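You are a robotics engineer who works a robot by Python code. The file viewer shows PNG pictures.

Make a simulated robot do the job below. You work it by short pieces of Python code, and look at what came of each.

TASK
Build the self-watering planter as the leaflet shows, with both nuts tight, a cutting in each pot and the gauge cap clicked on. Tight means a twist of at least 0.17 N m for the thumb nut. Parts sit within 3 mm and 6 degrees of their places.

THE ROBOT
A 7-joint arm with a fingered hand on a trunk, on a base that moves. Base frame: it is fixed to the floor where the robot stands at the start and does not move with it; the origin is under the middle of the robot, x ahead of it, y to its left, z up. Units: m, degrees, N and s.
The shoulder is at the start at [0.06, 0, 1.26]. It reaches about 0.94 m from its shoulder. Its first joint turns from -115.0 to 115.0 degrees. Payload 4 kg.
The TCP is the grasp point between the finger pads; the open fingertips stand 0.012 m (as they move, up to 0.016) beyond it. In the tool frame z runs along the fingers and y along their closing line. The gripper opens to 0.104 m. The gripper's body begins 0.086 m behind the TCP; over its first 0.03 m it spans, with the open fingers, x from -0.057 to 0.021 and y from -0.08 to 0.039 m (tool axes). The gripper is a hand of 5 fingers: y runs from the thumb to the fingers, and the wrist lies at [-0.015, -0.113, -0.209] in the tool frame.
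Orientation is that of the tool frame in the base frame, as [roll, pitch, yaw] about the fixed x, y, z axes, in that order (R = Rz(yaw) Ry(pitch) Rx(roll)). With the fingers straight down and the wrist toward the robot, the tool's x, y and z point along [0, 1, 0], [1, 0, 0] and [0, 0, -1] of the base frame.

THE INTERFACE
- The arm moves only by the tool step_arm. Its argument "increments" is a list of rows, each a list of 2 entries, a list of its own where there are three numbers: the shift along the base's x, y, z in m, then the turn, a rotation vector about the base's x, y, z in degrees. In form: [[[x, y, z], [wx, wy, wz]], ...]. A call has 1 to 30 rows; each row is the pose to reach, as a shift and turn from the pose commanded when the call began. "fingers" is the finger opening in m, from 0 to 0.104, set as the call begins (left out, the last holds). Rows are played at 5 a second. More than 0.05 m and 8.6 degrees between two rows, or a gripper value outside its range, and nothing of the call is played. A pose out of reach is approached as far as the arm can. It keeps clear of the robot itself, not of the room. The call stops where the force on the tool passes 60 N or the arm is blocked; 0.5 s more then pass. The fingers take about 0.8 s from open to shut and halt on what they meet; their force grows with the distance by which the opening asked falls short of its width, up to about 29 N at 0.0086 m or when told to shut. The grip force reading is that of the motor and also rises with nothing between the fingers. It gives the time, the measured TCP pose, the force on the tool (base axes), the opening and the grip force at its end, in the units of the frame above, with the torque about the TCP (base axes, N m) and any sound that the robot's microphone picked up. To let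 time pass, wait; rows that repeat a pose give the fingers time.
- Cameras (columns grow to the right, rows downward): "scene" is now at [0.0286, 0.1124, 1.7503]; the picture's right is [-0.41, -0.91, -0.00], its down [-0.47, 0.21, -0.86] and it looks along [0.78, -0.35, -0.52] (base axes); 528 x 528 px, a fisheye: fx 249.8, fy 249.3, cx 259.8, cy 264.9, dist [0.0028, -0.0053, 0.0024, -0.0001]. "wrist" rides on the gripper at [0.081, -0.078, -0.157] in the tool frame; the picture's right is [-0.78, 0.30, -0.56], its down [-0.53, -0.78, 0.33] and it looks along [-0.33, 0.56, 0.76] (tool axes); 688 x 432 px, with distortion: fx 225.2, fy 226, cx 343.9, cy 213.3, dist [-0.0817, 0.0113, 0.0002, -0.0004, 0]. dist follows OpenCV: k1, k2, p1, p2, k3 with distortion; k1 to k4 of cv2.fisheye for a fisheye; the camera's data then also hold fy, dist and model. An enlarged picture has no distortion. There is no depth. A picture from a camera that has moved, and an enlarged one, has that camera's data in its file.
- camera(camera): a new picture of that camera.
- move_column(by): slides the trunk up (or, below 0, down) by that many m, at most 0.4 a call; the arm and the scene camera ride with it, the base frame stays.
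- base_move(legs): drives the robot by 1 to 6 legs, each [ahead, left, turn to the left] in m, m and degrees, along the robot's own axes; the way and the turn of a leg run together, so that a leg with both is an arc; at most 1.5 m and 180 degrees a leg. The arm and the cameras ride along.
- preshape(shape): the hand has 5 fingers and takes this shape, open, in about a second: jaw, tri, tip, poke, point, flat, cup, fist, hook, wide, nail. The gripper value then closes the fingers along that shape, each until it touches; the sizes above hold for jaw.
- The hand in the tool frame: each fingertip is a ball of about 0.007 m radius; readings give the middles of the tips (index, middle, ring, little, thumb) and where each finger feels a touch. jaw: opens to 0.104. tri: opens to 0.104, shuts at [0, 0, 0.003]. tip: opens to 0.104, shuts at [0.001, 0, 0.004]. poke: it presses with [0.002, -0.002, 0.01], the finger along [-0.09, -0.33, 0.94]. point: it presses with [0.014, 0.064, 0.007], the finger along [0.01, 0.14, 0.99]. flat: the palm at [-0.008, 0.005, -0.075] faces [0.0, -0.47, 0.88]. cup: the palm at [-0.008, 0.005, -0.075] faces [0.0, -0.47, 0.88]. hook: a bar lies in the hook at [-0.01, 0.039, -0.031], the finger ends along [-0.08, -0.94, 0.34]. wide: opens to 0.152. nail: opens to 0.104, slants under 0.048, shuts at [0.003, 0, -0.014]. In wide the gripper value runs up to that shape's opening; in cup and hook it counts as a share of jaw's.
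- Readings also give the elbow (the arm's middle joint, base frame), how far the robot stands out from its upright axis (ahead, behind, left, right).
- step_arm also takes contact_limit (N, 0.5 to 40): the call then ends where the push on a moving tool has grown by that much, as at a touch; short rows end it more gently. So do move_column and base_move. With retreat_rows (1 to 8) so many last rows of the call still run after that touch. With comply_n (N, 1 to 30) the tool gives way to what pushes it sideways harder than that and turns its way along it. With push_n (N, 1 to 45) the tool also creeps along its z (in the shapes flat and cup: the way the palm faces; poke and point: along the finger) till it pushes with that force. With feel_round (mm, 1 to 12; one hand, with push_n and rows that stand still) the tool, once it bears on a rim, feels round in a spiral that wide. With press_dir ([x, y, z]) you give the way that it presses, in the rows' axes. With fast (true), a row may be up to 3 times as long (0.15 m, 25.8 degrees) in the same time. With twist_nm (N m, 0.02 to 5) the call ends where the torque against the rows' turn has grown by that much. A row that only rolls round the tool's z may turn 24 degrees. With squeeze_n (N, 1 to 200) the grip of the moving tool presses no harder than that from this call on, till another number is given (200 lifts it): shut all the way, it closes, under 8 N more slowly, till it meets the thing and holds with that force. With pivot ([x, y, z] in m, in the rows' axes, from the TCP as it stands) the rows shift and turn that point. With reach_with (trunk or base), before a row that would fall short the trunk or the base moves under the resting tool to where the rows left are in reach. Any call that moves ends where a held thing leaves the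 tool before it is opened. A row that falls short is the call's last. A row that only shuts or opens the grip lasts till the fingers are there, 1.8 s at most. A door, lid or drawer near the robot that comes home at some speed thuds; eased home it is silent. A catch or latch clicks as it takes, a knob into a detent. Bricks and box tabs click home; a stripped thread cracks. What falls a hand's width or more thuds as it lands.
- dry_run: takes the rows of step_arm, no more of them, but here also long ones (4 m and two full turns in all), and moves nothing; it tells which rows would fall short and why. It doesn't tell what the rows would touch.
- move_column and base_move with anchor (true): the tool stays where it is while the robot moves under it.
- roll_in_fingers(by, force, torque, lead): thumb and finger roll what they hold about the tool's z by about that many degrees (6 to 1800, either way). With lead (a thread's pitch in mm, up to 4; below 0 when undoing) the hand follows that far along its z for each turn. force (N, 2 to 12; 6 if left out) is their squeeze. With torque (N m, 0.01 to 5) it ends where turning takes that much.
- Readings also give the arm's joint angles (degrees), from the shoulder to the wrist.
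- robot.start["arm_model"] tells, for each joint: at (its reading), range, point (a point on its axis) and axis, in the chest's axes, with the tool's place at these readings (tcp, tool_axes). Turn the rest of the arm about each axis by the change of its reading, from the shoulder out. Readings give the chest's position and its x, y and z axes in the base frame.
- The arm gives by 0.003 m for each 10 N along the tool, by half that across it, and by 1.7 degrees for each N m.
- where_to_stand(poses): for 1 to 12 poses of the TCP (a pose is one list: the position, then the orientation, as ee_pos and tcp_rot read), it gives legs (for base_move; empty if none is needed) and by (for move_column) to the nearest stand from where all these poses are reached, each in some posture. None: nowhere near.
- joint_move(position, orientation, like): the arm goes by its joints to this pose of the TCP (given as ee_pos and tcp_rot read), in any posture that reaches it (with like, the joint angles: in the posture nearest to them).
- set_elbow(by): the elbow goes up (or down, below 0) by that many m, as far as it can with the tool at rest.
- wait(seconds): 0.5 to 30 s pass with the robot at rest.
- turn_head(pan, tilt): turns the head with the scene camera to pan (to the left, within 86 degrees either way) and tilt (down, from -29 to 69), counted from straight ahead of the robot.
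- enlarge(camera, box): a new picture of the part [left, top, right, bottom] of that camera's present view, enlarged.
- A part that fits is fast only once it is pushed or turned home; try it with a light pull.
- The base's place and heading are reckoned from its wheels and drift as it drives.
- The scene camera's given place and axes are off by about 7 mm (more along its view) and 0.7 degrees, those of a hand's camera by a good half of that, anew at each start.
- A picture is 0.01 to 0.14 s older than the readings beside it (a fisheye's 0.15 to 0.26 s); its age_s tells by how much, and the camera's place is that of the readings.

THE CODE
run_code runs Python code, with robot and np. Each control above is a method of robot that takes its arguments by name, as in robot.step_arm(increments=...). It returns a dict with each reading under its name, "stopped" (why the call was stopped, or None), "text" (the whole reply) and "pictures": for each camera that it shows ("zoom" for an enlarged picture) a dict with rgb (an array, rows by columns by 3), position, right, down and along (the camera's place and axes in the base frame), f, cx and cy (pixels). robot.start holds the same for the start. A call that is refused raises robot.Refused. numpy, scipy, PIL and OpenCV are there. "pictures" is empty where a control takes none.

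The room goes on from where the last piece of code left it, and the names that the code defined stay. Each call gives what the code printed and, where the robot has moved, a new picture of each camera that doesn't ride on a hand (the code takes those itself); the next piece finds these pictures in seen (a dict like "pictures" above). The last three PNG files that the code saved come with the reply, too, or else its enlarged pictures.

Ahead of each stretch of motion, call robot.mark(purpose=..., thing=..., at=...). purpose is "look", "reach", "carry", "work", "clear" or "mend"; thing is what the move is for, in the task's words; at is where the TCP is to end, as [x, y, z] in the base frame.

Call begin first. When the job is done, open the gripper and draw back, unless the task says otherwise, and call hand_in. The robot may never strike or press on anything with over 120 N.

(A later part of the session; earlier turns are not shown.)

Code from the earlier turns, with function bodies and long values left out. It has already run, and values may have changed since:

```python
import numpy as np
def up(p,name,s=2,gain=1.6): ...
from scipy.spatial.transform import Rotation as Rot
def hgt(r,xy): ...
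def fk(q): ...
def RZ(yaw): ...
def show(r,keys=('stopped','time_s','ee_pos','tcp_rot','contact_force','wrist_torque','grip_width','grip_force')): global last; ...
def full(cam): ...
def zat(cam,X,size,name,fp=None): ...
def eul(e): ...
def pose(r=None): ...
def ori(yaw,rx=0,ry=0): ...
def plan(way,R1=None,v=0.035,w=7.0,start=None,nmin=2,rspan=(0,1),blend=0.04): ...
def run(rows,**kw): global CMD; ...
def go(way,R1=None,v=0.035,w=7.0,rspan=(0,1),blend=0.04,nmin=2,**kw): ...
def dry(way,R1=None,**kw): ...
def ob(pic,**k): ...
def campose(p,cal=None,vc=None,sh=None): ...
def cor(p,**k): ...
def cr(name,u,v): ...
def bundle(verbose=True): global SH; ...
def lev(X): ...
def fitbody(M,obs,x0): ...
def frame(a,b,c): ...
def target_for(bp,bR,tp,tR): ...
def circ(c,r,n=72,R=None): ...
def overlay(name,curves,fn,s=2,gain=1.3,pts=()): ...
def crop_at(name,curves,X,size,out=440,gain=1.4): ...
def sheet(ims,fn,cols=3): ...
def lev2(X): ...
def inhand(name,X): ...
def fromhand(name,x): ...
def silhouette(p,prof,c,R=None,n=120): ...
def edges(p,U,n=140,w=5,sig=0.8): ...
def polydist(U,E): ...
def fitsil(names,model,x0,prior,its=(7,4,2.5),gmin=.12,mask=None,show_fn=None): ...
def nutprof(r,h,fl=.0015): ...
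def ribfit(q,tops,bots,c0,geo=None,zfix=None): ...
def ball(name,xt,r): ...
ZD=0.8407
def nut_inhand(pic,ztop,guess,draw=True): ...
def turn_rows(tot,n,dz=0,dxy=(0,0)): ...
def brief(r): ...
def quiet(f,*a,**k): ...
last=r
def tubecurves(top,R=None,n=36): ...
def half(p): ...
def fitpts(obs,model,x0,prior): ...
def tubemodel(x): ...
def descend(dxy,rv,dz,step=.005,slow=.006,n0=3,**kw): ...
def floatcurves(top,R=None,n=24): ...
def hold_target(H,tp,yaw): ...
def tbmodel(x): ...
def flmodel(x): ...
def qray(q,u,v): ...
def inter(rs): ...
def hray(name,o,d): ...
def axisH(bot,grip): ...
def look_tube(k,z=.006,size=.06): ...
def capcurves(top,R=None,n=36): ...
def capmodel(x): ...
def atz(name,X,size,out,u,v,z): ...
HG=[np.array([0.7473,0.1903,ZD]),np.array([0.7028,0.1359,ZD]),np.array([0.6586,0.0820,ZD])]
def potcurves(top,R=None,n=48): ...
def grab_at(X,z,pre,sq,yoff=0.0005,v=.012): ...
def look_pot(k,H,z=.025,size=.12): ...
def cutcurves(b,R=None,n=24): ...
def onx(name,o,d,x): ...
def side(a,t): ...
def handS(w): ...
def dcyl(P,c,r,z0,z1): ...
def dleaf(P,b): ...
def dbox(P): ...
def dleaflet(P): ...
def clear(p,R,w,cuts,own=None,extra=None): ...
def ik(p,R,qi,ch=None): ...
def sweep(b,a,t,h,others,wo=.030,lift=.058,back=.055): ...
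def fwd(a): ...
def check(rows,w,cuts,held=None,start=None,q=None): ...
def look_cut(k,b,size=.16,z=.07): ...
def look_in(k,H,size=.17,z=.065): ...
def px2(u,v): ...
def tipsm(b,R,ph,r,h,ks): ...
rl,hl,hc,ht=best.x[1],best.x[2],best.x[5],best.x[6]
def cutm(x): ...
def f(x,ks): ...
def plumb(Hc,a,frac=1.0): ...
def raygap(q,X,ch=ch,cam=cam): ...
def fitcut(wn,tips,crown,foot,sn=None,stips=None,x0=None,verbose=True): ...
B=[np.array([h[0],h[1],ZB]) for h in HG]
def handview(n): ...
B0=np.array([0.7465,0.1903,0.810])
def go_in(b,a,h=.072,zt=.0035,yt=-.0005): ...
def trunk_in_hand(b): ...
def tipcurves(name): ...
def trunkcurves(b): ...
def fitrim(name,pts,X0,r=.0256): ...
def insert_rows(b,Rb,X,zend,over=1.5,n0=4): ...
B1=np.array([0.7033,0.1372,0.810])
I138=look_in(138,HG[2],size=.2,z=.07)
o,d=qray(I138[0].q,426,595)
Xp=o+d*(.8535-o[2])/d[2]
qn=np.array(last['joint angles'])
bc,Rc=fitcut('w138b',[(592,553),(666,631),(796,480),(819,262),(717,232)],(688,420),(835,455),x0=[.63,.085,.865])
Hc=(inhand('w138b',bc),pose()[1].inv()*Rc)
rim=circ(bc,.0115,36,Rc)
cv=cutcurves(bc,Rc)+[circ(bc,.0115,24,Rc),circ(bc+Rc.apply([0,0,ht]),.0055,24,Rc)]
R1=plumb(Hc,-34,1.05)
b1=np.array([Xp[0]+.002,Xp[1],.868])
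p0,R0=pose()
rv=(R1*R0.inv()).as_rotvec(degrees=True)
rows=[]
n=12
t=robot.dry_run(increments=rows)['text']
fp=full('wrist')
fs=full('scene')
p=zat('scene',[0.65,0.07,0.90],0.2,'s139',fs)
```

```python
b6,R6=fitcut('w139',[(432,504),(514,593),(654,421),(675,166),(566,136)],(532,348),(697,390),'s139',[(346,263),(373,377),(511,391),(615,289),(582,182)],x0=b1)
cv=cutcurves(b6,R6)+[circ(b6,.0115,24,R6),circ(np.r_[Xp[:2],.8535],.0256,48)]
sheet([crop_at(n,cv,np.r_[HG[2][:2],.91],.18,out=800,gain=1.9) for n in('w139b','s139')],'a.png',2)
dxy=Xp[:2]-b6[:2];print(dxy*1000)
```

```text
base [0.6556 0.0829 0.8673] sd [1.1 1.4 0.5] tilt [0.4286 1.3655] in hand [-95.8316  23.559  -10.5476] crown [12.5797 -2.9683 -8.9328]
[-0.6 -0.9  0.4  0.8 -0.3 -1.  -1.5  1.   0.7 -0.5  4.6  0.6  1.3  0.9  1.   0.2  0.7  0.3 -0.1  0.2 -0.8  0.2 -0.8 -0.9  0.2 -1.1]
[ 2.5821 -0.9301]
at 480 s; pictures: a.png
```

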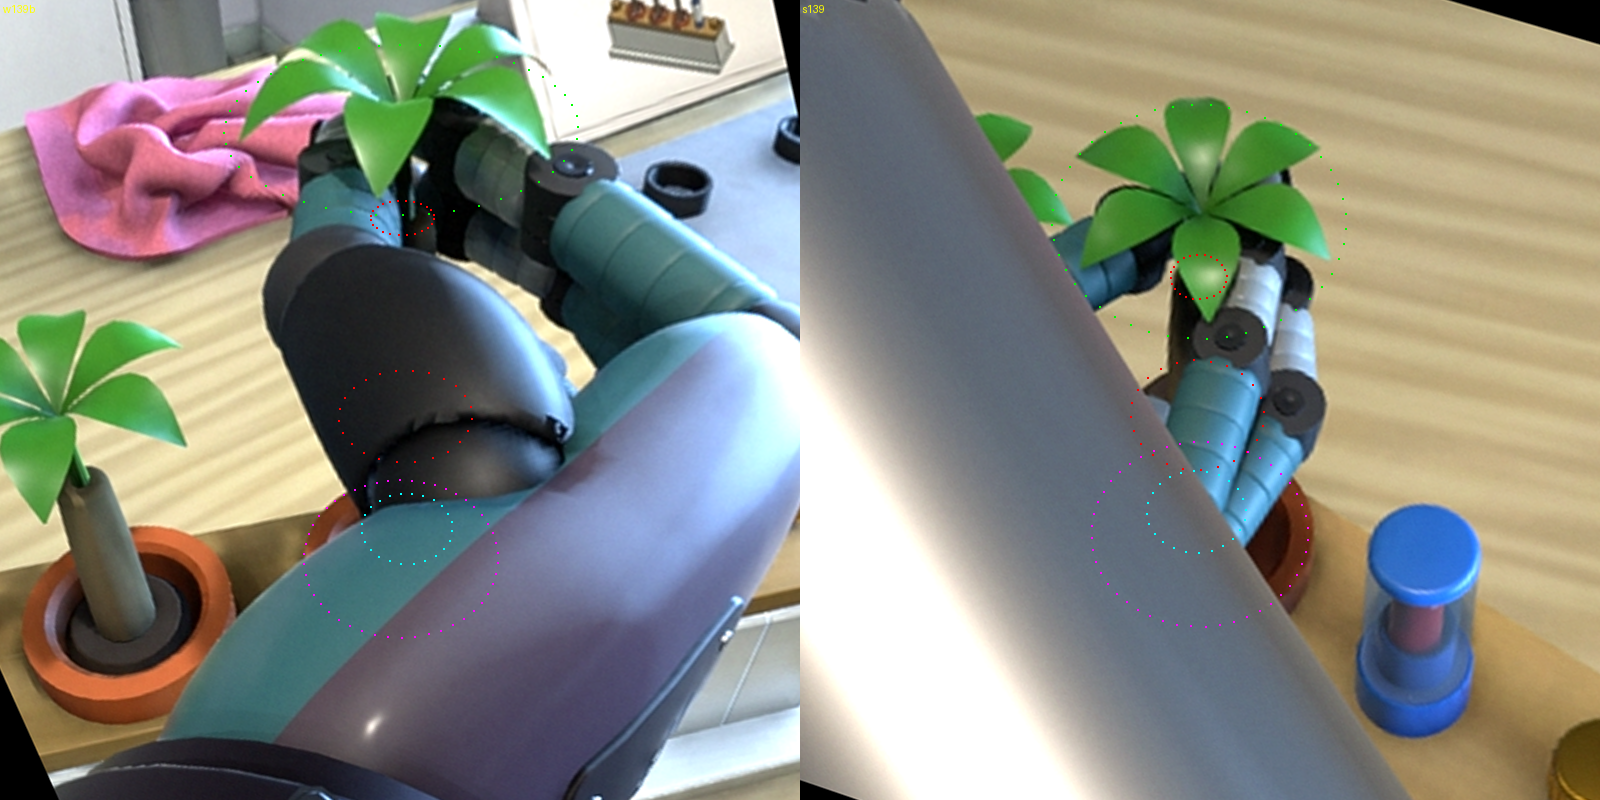

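```python
dxy=np.array([.0024,-.0010])
rows=[[[float(dxy[0]*f),float(dxy[1]*f),-z],[0,0,0]] for f,z in((.4,.001),(.8,.004),(1,.008),(1,.013),(1,.018),(1,.023),(1,.026))]
check(rows+[[[*dxy,-.059],[0,0,0]]],.002,[B0,B1])
quiet(run,rows,contact_limit=2.5);print(last.get('heard'))
fp=full('wrist');p=zat('wrist',pose()[0]+[0,0,-0.012],0.11,'w140',fp)
sheet([handview('w139'),handview('w140')],'a.png',2)
```

```text
8 rows [(5.7, 'trough', 'little', 7), (7.0, 'pot3', 'little', 7), (8.8, 'leaf1', 'thumb', 7), (18.0, 'gauge', 'index', 7), (32.1, 'trunk1', 'thumb', 7), (48.1, 'pot2', 'little', 7)]
[[-32.  73.   6.  84. 102. -92.  79.]
 [-32.  73.   6.  84. 102. -92.  79.]
 [-32.  74.   6.  83. 102. -92.  79.]
 [-32.  75.   6.  83. 102. -92.  80.]
 [-32.  75.   5.  82. 102. -92.  80.]
 [-32.  76.   5.  82. 102. -92.  80.]
 [-32.  77.   5.  81. 102. -92.  80.]
 [-33.  82.   5.  77. 102. -91.  81.]
 [-33.  82.   5.  77. 102. -91.  81.]]
T [-0.01, -0.01, -0.04] F [0.0, 0.0, -0.5] None grip 3.5 I/M/T [0.0092, 0.0026, 0.0039] [-0.0096, 0.0034, 0.0039] [0.0001, -0.0053, 0.003] touch None yaw -120.6 [0.6693, 0.0752, 0.9405] None
None
at 482 s; pictures: scene, a.png
```

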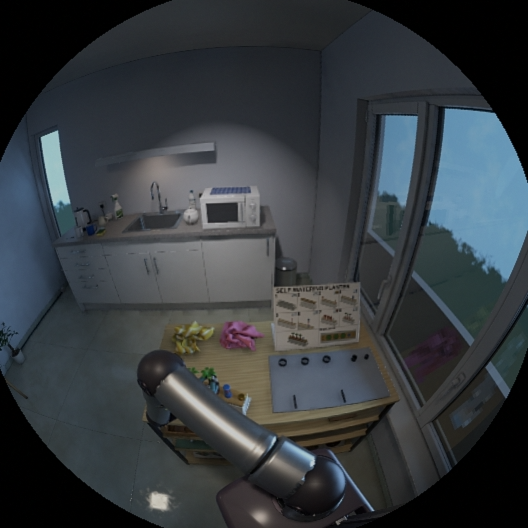

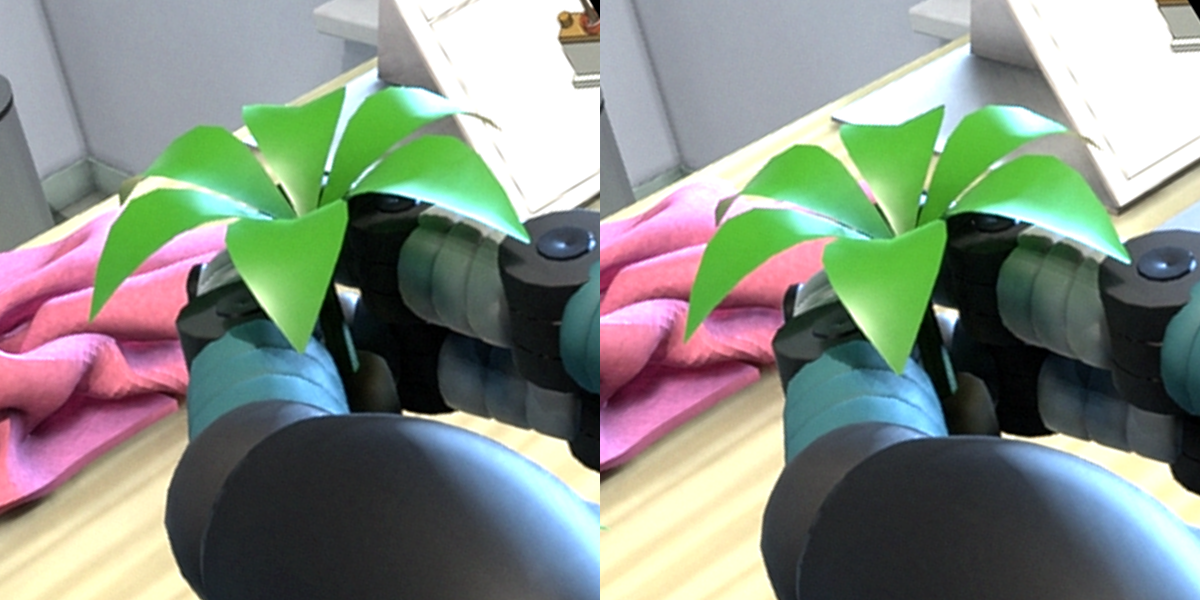

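```python
quiet(descend,[-.001,0.001],[0,0,0],0.0335,n0=6,contact_limit=2.5);print(last.get('heard'))
print(clear(*pose(),.002,[B0,B1])[:4])
fp=full('wrist');fs=full('scene');p=zat('wrist',pose()[0]+[0,0,-0.012],0.11,'w141',fp);up(p,'b.png',2,2.0)
p=zat('scene',[0.65,0.07,0.89],0.2,'s141',fs);up(p,'c.png',2,2.0)
```

```text
T [0.03, 0.01, 0.0] F [0.8, 0.1, 0.2] None grip 2.7 I/M/T [0.0092, 0.0026, 0.0039] [-0.0096, 0.0034, 0.0039] [0.0001, -0.0053, 0.003] touch None yaw -120.2 [0.6679, 0.0757, 0.9064] stopped in row 13: the held thing left the tool; the commanded pose is now the measured one
None
[(5.6, 'trough', 'little'), (8.2, 'pot3', 'little'), (9.8, 'leaf1', 'thumb'), (18.0, 'gauge', 'index')]
at 485 s; pictures: scene, b.png, c.png
```

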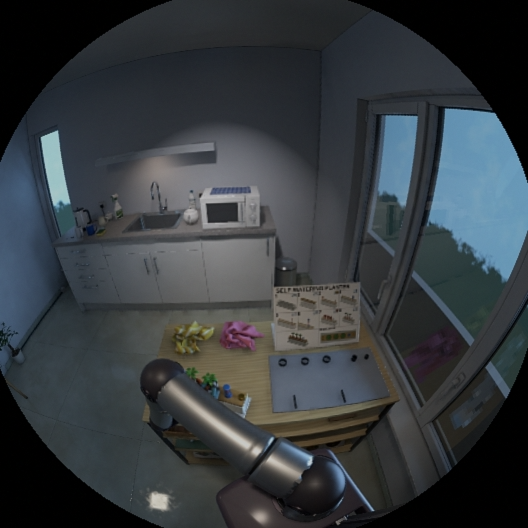

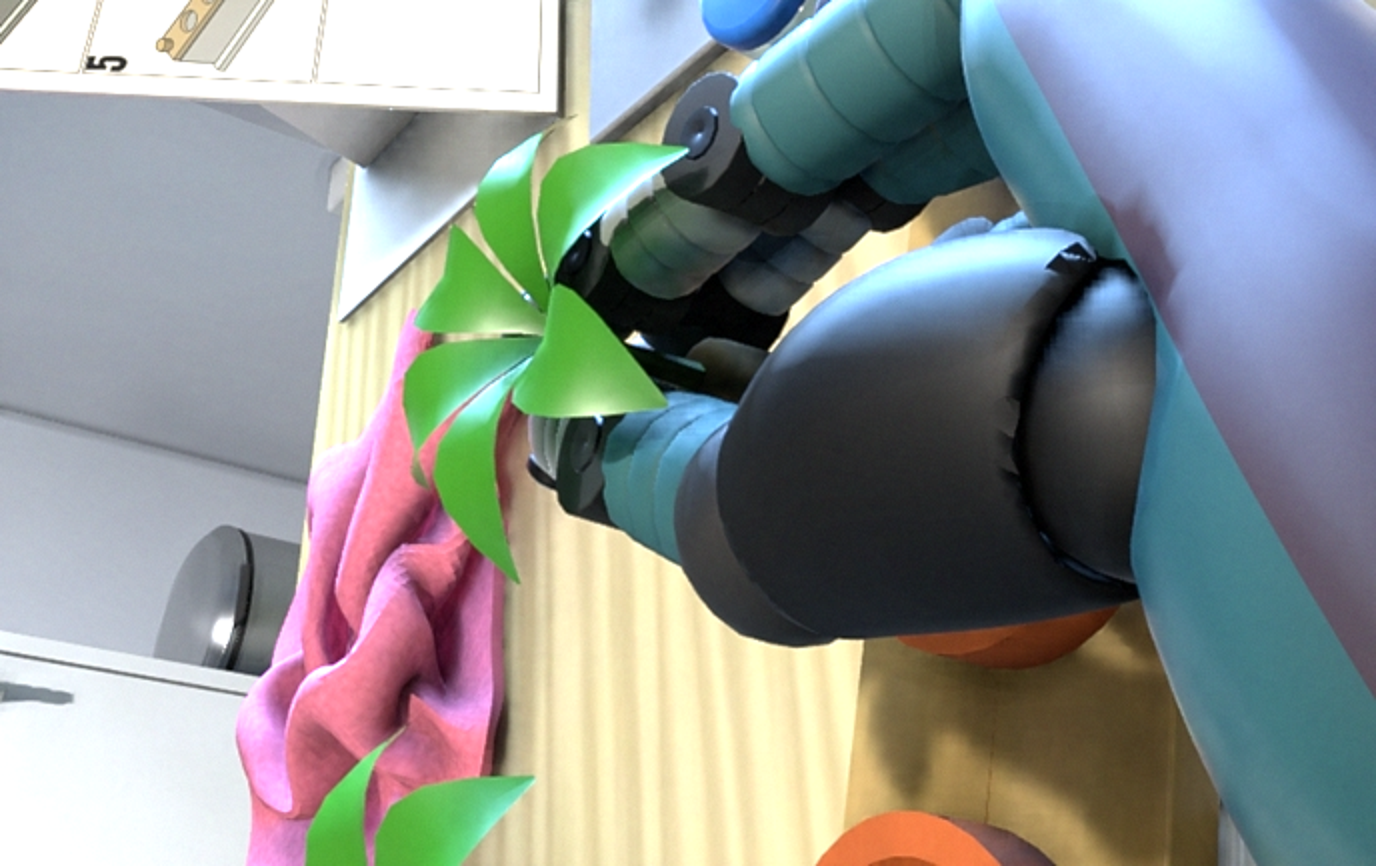

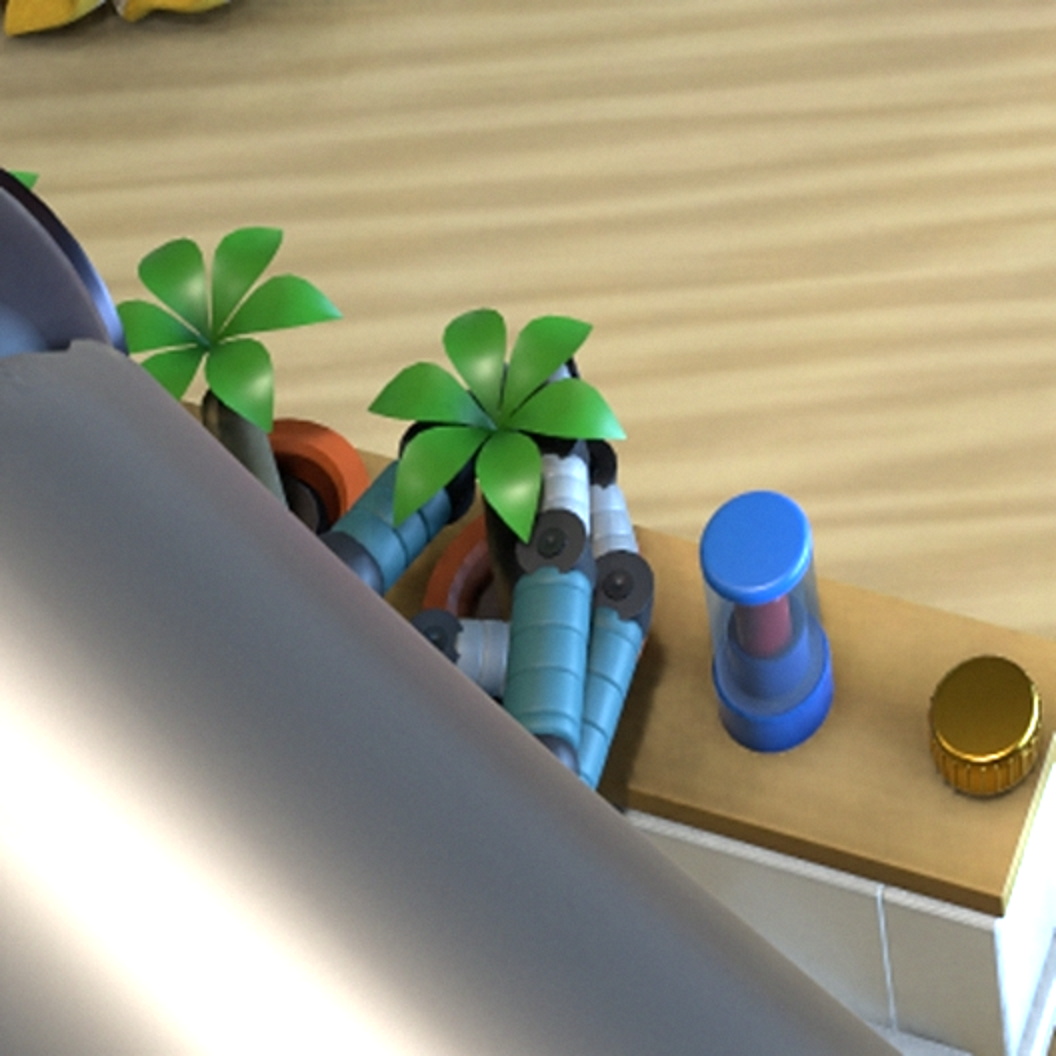

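```python
b7,R7=fitcut('w141',[(432,490),(520,584),(667,402),(690,152),(578,117)],(542,332),(705,378),'s141',[(368,410),(395,527),(530,543),(627,436),(594,327)],x0=B[2])
CMD=list(pose());p,R=pose();back=-R.apply([0,0,1])*[1,1,0];back/=np.linalg.norm(back);sh=R.apply([0,.003,0])+[0,0,-.003]
rows1=[[[float(x) for x in sh*f+back*s],[0,0,0]] for f,s in((.6,0),(1,0),(1,.001),(1,.006),(1,.016),(1,.032),(1,.05),(1,.07),(1,.085),(1,.09))]
check(rows1,.026,[B0,B1,b7]);print(robot.dry_run(increments=rows1)['text'])
```

```text
base [0.6573 0.0829 0.8093] sd [1.  1.2 0.5] tilt [ 0.3693 -0.2566] in hand [-94.7143  22.031  -12.0022] crown [ 14.0672  -2.969  -12.9454]
[-0.4 -0.2 -0.1 -0.8  0.3  0.7 -0.9 -0.9  0.   0.5  4.3  0.8  1.3  1.2  1.   0.1  1.1  0.2 -0.6 -0.5 -0.5  1.1 -0.6 -0.4  0.1 -1.2]
10 rows [(-6.0, 'leaf2', 'thumb', 0), (0.7, 'trunk2', 'thumb', 4), (2.1, 'trough', 'little', 1), (3.0, 'leaf1', 'thumb', 0), (5.8, 'gauge', 'index', 1), (7.5, 'pot3', 'little', 1)]
[[-32.  82.   5.  78. 102. -91.  81.]
 [-32.  82.   6.  78. 102. -91.  82.]
 [-33.  82.   6.  79. 103. -92.  83.]
 [-36.  81.   8.  81. 105. -94.  86.]
 [-39.  81.  10.  83. 107. -96.  88.]
 [-39.  81.  10.  83. 108. -96.  89.]]
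every row is in reach
fingertips at the last pose, as now bent (base frame): [[0.59, 0.115, 0.911], [0.593, 0.119, 0.893], [0.545, 0.164, 0.88], [0.542, 0.17, 0.87], [0.595, 0.125, 0.904]]
at 485 s; pictures: scene
```

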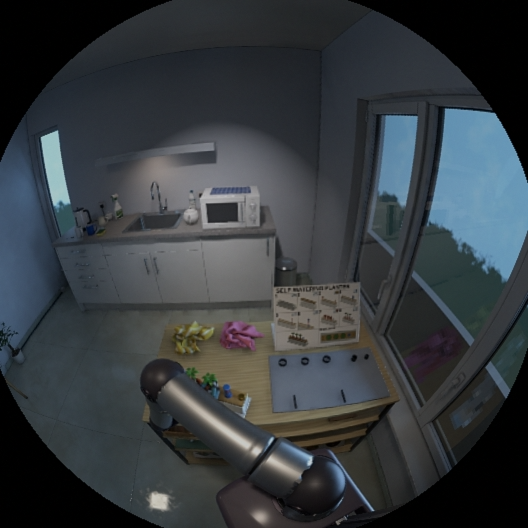

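```python
sh=R.apply([0,.0018,0])+[0,0,-.003]
rows1=[[[float(x) for x in sh*f+back*s],[0,0,0]] for f,s in((.8,0),(1,0),(1,.001),(1,.006),(1,.016),(1,.032),(1,.054),(1,.076),(1,.094),(1,.102))]
robot.mark(purpose='clear',thing='cutting',at=[float(x) for x in CMD[0]+rows1[-1][0]])
quiet(run,rows1,fingers=0.026);print(last.get('heard'),last['joint angles'])
fp=full('wrist');zat('wrist',B[2]+[0.01,0.012,.07],0.26,'w142',fp)
sheet([crop_at('w142',cutcurves(B[2])+[circ(B[2]+[0,0,.0445],.0256,48)],B[2]+[0.01,0.012,.07],.24,out=1000,gain=1.6)],'a.png',1)
```

```text
T [0.0, 0.03, 0.0] F [-1.3, -0.3, -0.4] None grip 0.1 I/M/T [0.0095, 0.0204, 0.004] [-0.0089, 0.0203, 0.0049] [-0.0005, -0.0208, 0.0038] touch None yaw -120.1 [0.5804, 0.1284, 0.9035] None
None [-40.0, 81.2, 11.5, 83.2, 108.6, -97.5, 89.5]
at 488 s; pictures: scene, a.png
```

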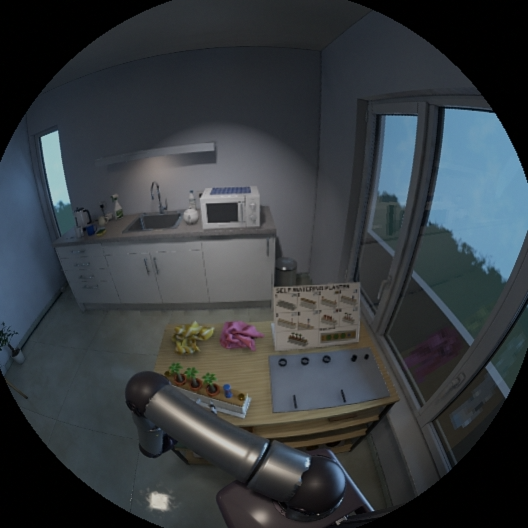

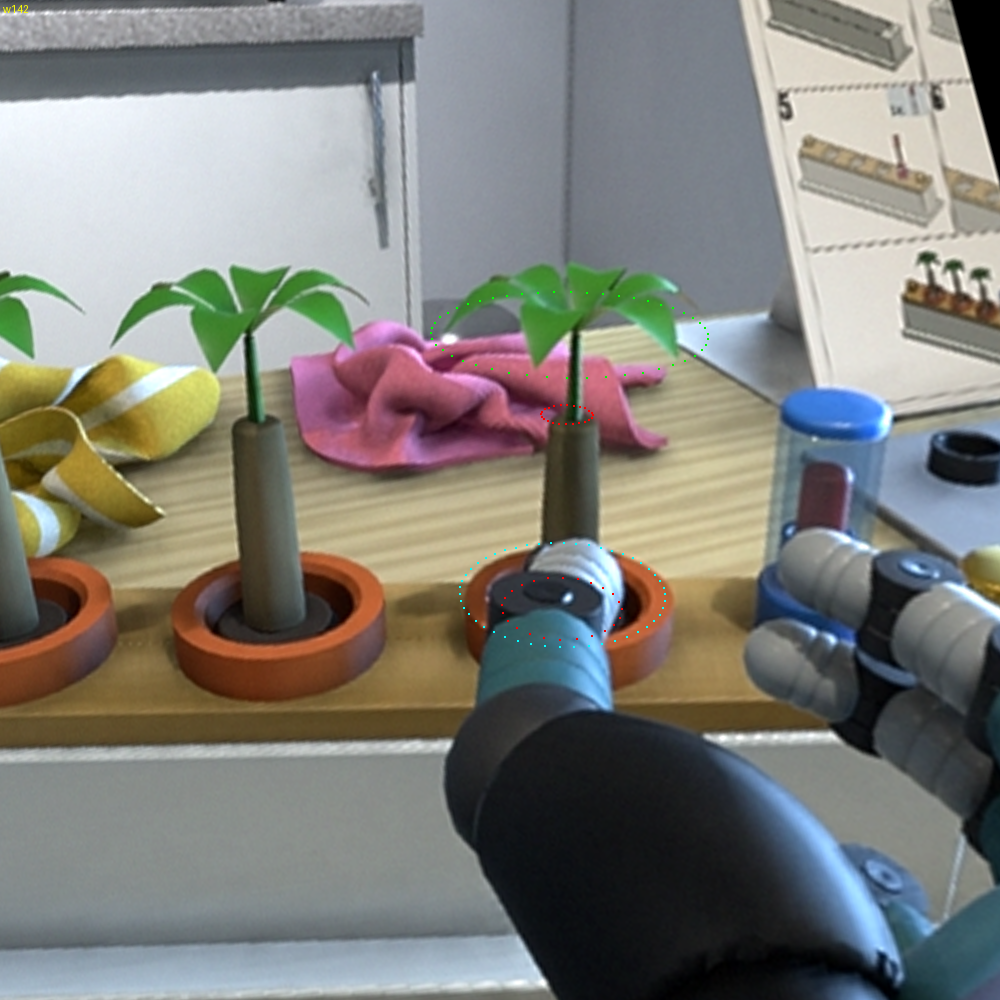

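```python
if np.linalg.norm(CMD[0]-pose()[0])>.003: CMD=list(pose())
end=CMD[0]+back*.04+[0,0,.085]
rows=plan([end],None,v=.025);check(rows,.07,[B0,B1,b7]);t=robot.dry_run(increments=rows)['text'];print(t);assert t.startswith('every')
robot.mark(purpose='clear',thing='planter',at=[float(x) for x in end])
quiet(run,rows,fingers=0.07);print(last.get('heard'))
fs=full('scene');fp=full('wrist')
zat('scene',[0.74,0.18,0.87],0.2,'s143_L',fs);zat('scene',[0.635,0.055,0.87],0.2,'s143_R',fs)
zat('wrist',[0.74,0.18,0.87],0.2,'w143_L',fp);zat('wrist',[0.635,0.055,0.87],0.2,'w143_R',fp)
sheet([crop_at(n,[],X,.19,out=750,gain=1.7) for n,X in(('s143_L',[0.74,0.18,0.87]),('s143_R',[0.635,0.055,0.87]),('w143_L',[0.74,0.18,0.87]),('w143_R',[0.635,0.055,0.87]))],'a.png',2)
up(fp,'b.png',2,1.3)
```

```text
5 rows [(57.5, 'leaf2', 'thumb', 0), (61.9, 'trough', 'middle', 0), (63.3, 'gauge', 'index', 0), (64.4, 'leaf1', 'thumb', 0), (73.7, 'pot3', 'middle', 0), (80.3, 'table', 'little', 0)]
[[ -40.   80.   12.   85.  109.  -98.   90.]
 [ -41.   76.   13.   88.  110.  -99.   90.]
 [ -41.   73.   14.   90.  111. -100.   90.]
 [ -43.   70.   13.   92.  114. -100.   89.]
 [ -44.   68.   12.   94.  115. -100.   89.]
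 [ -44.   68.   12.   94.  115. -100.   89.]]
every row is in reach
fingertips at the last pose, as now bent (base frame): [[0.538, 0.13, 0.992], [0.54, 0.134, 0.975], [0.507, 0.191, 0.966], [0.502, 0.197, 0.955], [0.56, 0.166, 0.993]]
T [-0.01, 0.0, -0.03] F [1.0, -0.5, -0.5] None grip 0.0 I/M/T [0.009, 0.042, 0.0049] [-0.0093, 0.042, 0.0031] [-0.0002, -0.0429, 0.0032] touch None yaw -120.2 [0.5454, 0.1495, 0.9883] None
None
at 489 s; pictures: scene, a.png, b.png
```

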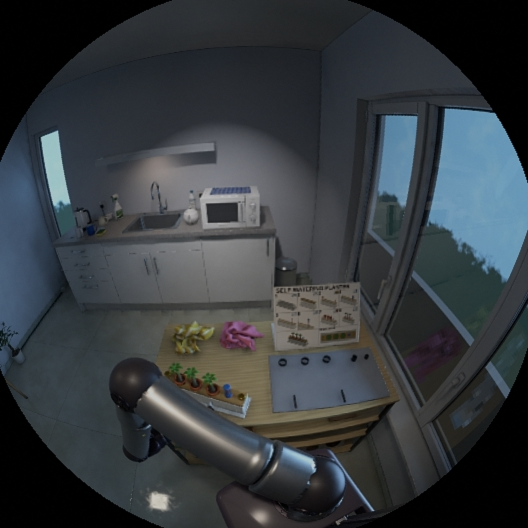

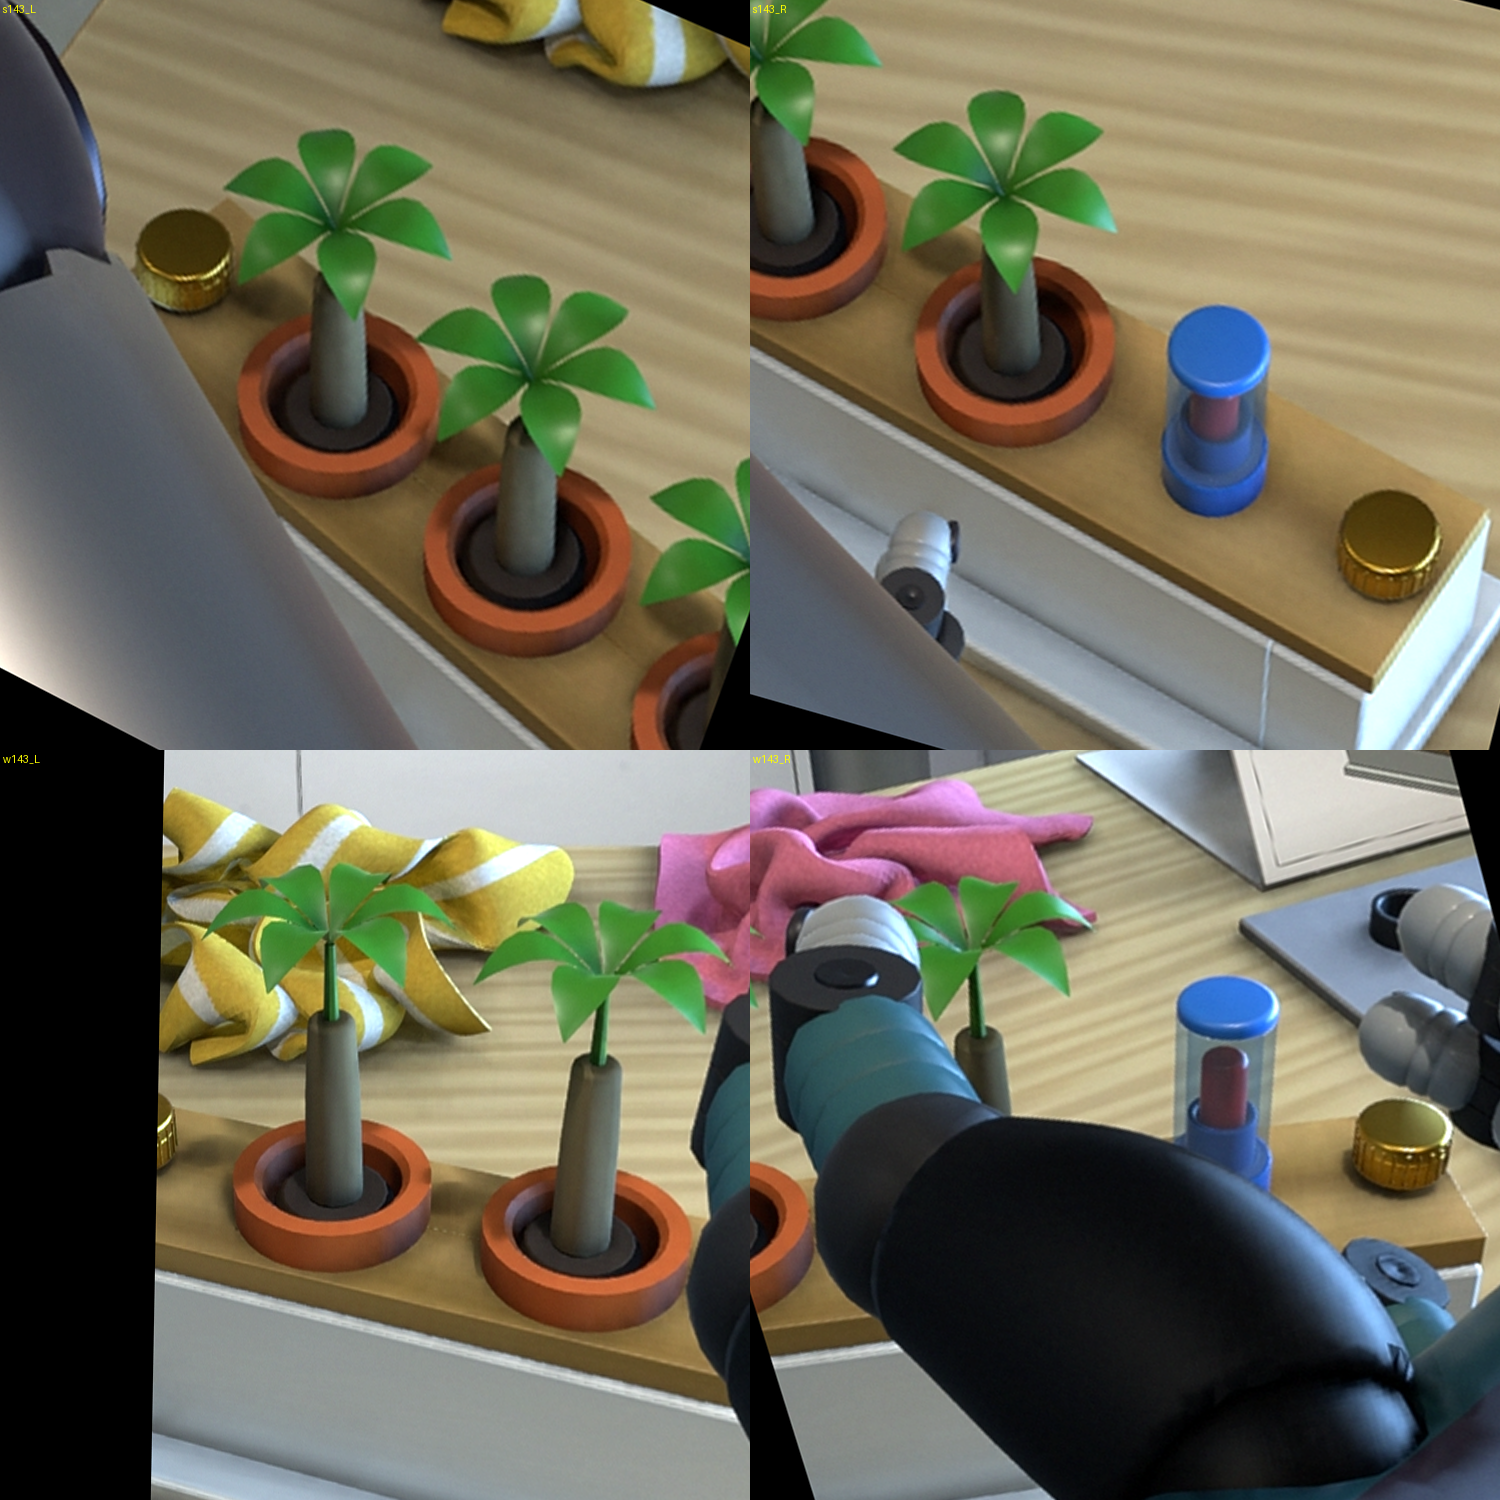

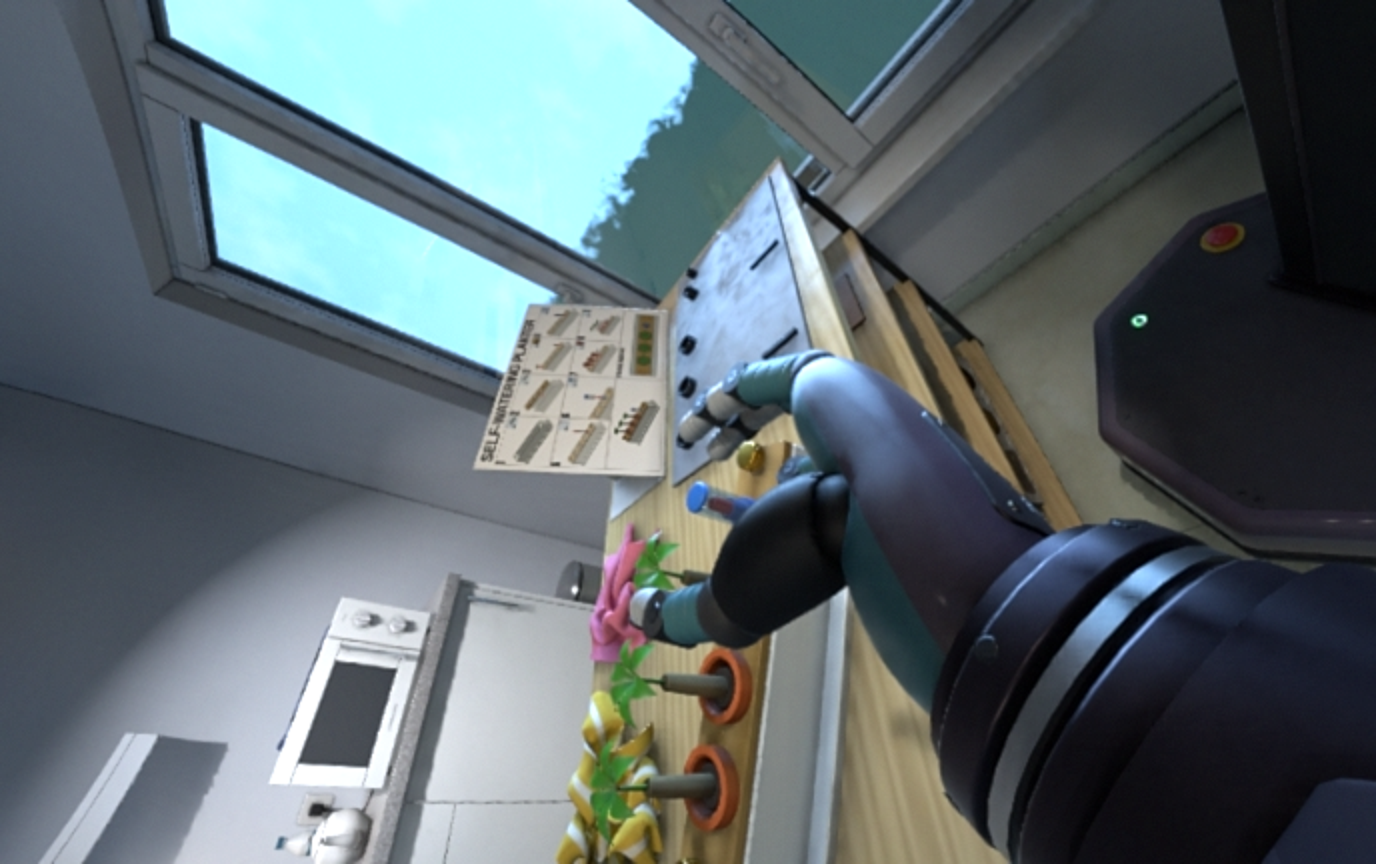

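```python
qL,qR,wL,wR=[crop_at(n,[],X,.19,out=750).q for n,X in(('s143_L',[0.74,0.18,0.87]),('s143_R',[0.635,0.055,0.87]),('w143_L',[0.74,0.18,0.87]),('w143_R',[0.635,0.055,0.87]))]
def onZ(q,uv,z): o,d=qray(q,*uv);return o+d*(z-o[2])/d[2]
print('cap top',inter([qray(qR,469,345),qray(wR,478,250)]))
print('collar foot',onZ(qR,(465,470),ZD),'cap top at .9025',onZ(qR,(469,345),.9025))
nR=onZ(qR,(641,529),.8575);nL=onZ(qL,(184,246),.8575);u2=(nL-nR)/np.linalg.norm(nL-nR);print('nuts',nR,nL)
for i,(q,rim,plug,crown) in enumerate(((qL,(339,391),(338,402),(335,228)),(qL,(528,547),(526,555),(531,381)),(qR,(265,340),(261,349),(252,194)))):
    P=onZ(q,rim,.8535);Q=onZ(q,plug,.8495);C=onZ(q,crown,.9215)
    print('pot',i+1,P,'off the nuts line mm',round(float(np.cross(u2,P-nR)[2])*1000,1),'from hole mm',np.round((P-HG[i])[:2]*1000,1),'plug-pot mm',np.round((Q-P)[:2]*1000,1),'lean deg',np.round(np.degrees((C-Q)[:2]/.072),1))
```

```text
cap top (array([0.6207, 0.0332, 0.9026]), [0.44, 0.44])
collar foot [0.6213 0.033  0.8407] cap top at .9025 [0.6213 0.0333 0.9025]
nuts [ 0.59   -0.0073  0.8575] [0.7849 0.2359 0.8575]
pot 1 [0.7457 0.1899 0.8535] off the nuts line mm 1.8 from hole mm [-1.6 -0.4] plug-pot mm [-0.6  0.2] lean deg [0.1 0.2]
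pot 2 [0.7033 0.1369 0.8535] off the nuts line mm 1.8 from hole mm [0.5 1. ] plug-pot mm [0.2 0.4] lean deg [1.  0.9]
pot 3 [0.6585 0.081  0.8535] off the nuts line mm 1.8 from hole mm [-0.1 -1. ] plug-pot mm [-0.2  1.2] lean deg [0.2 0.2]
at 489 s; pictures: none, as the robot has not moved
```

Request:
hand_in()

```text
Handed in.
```

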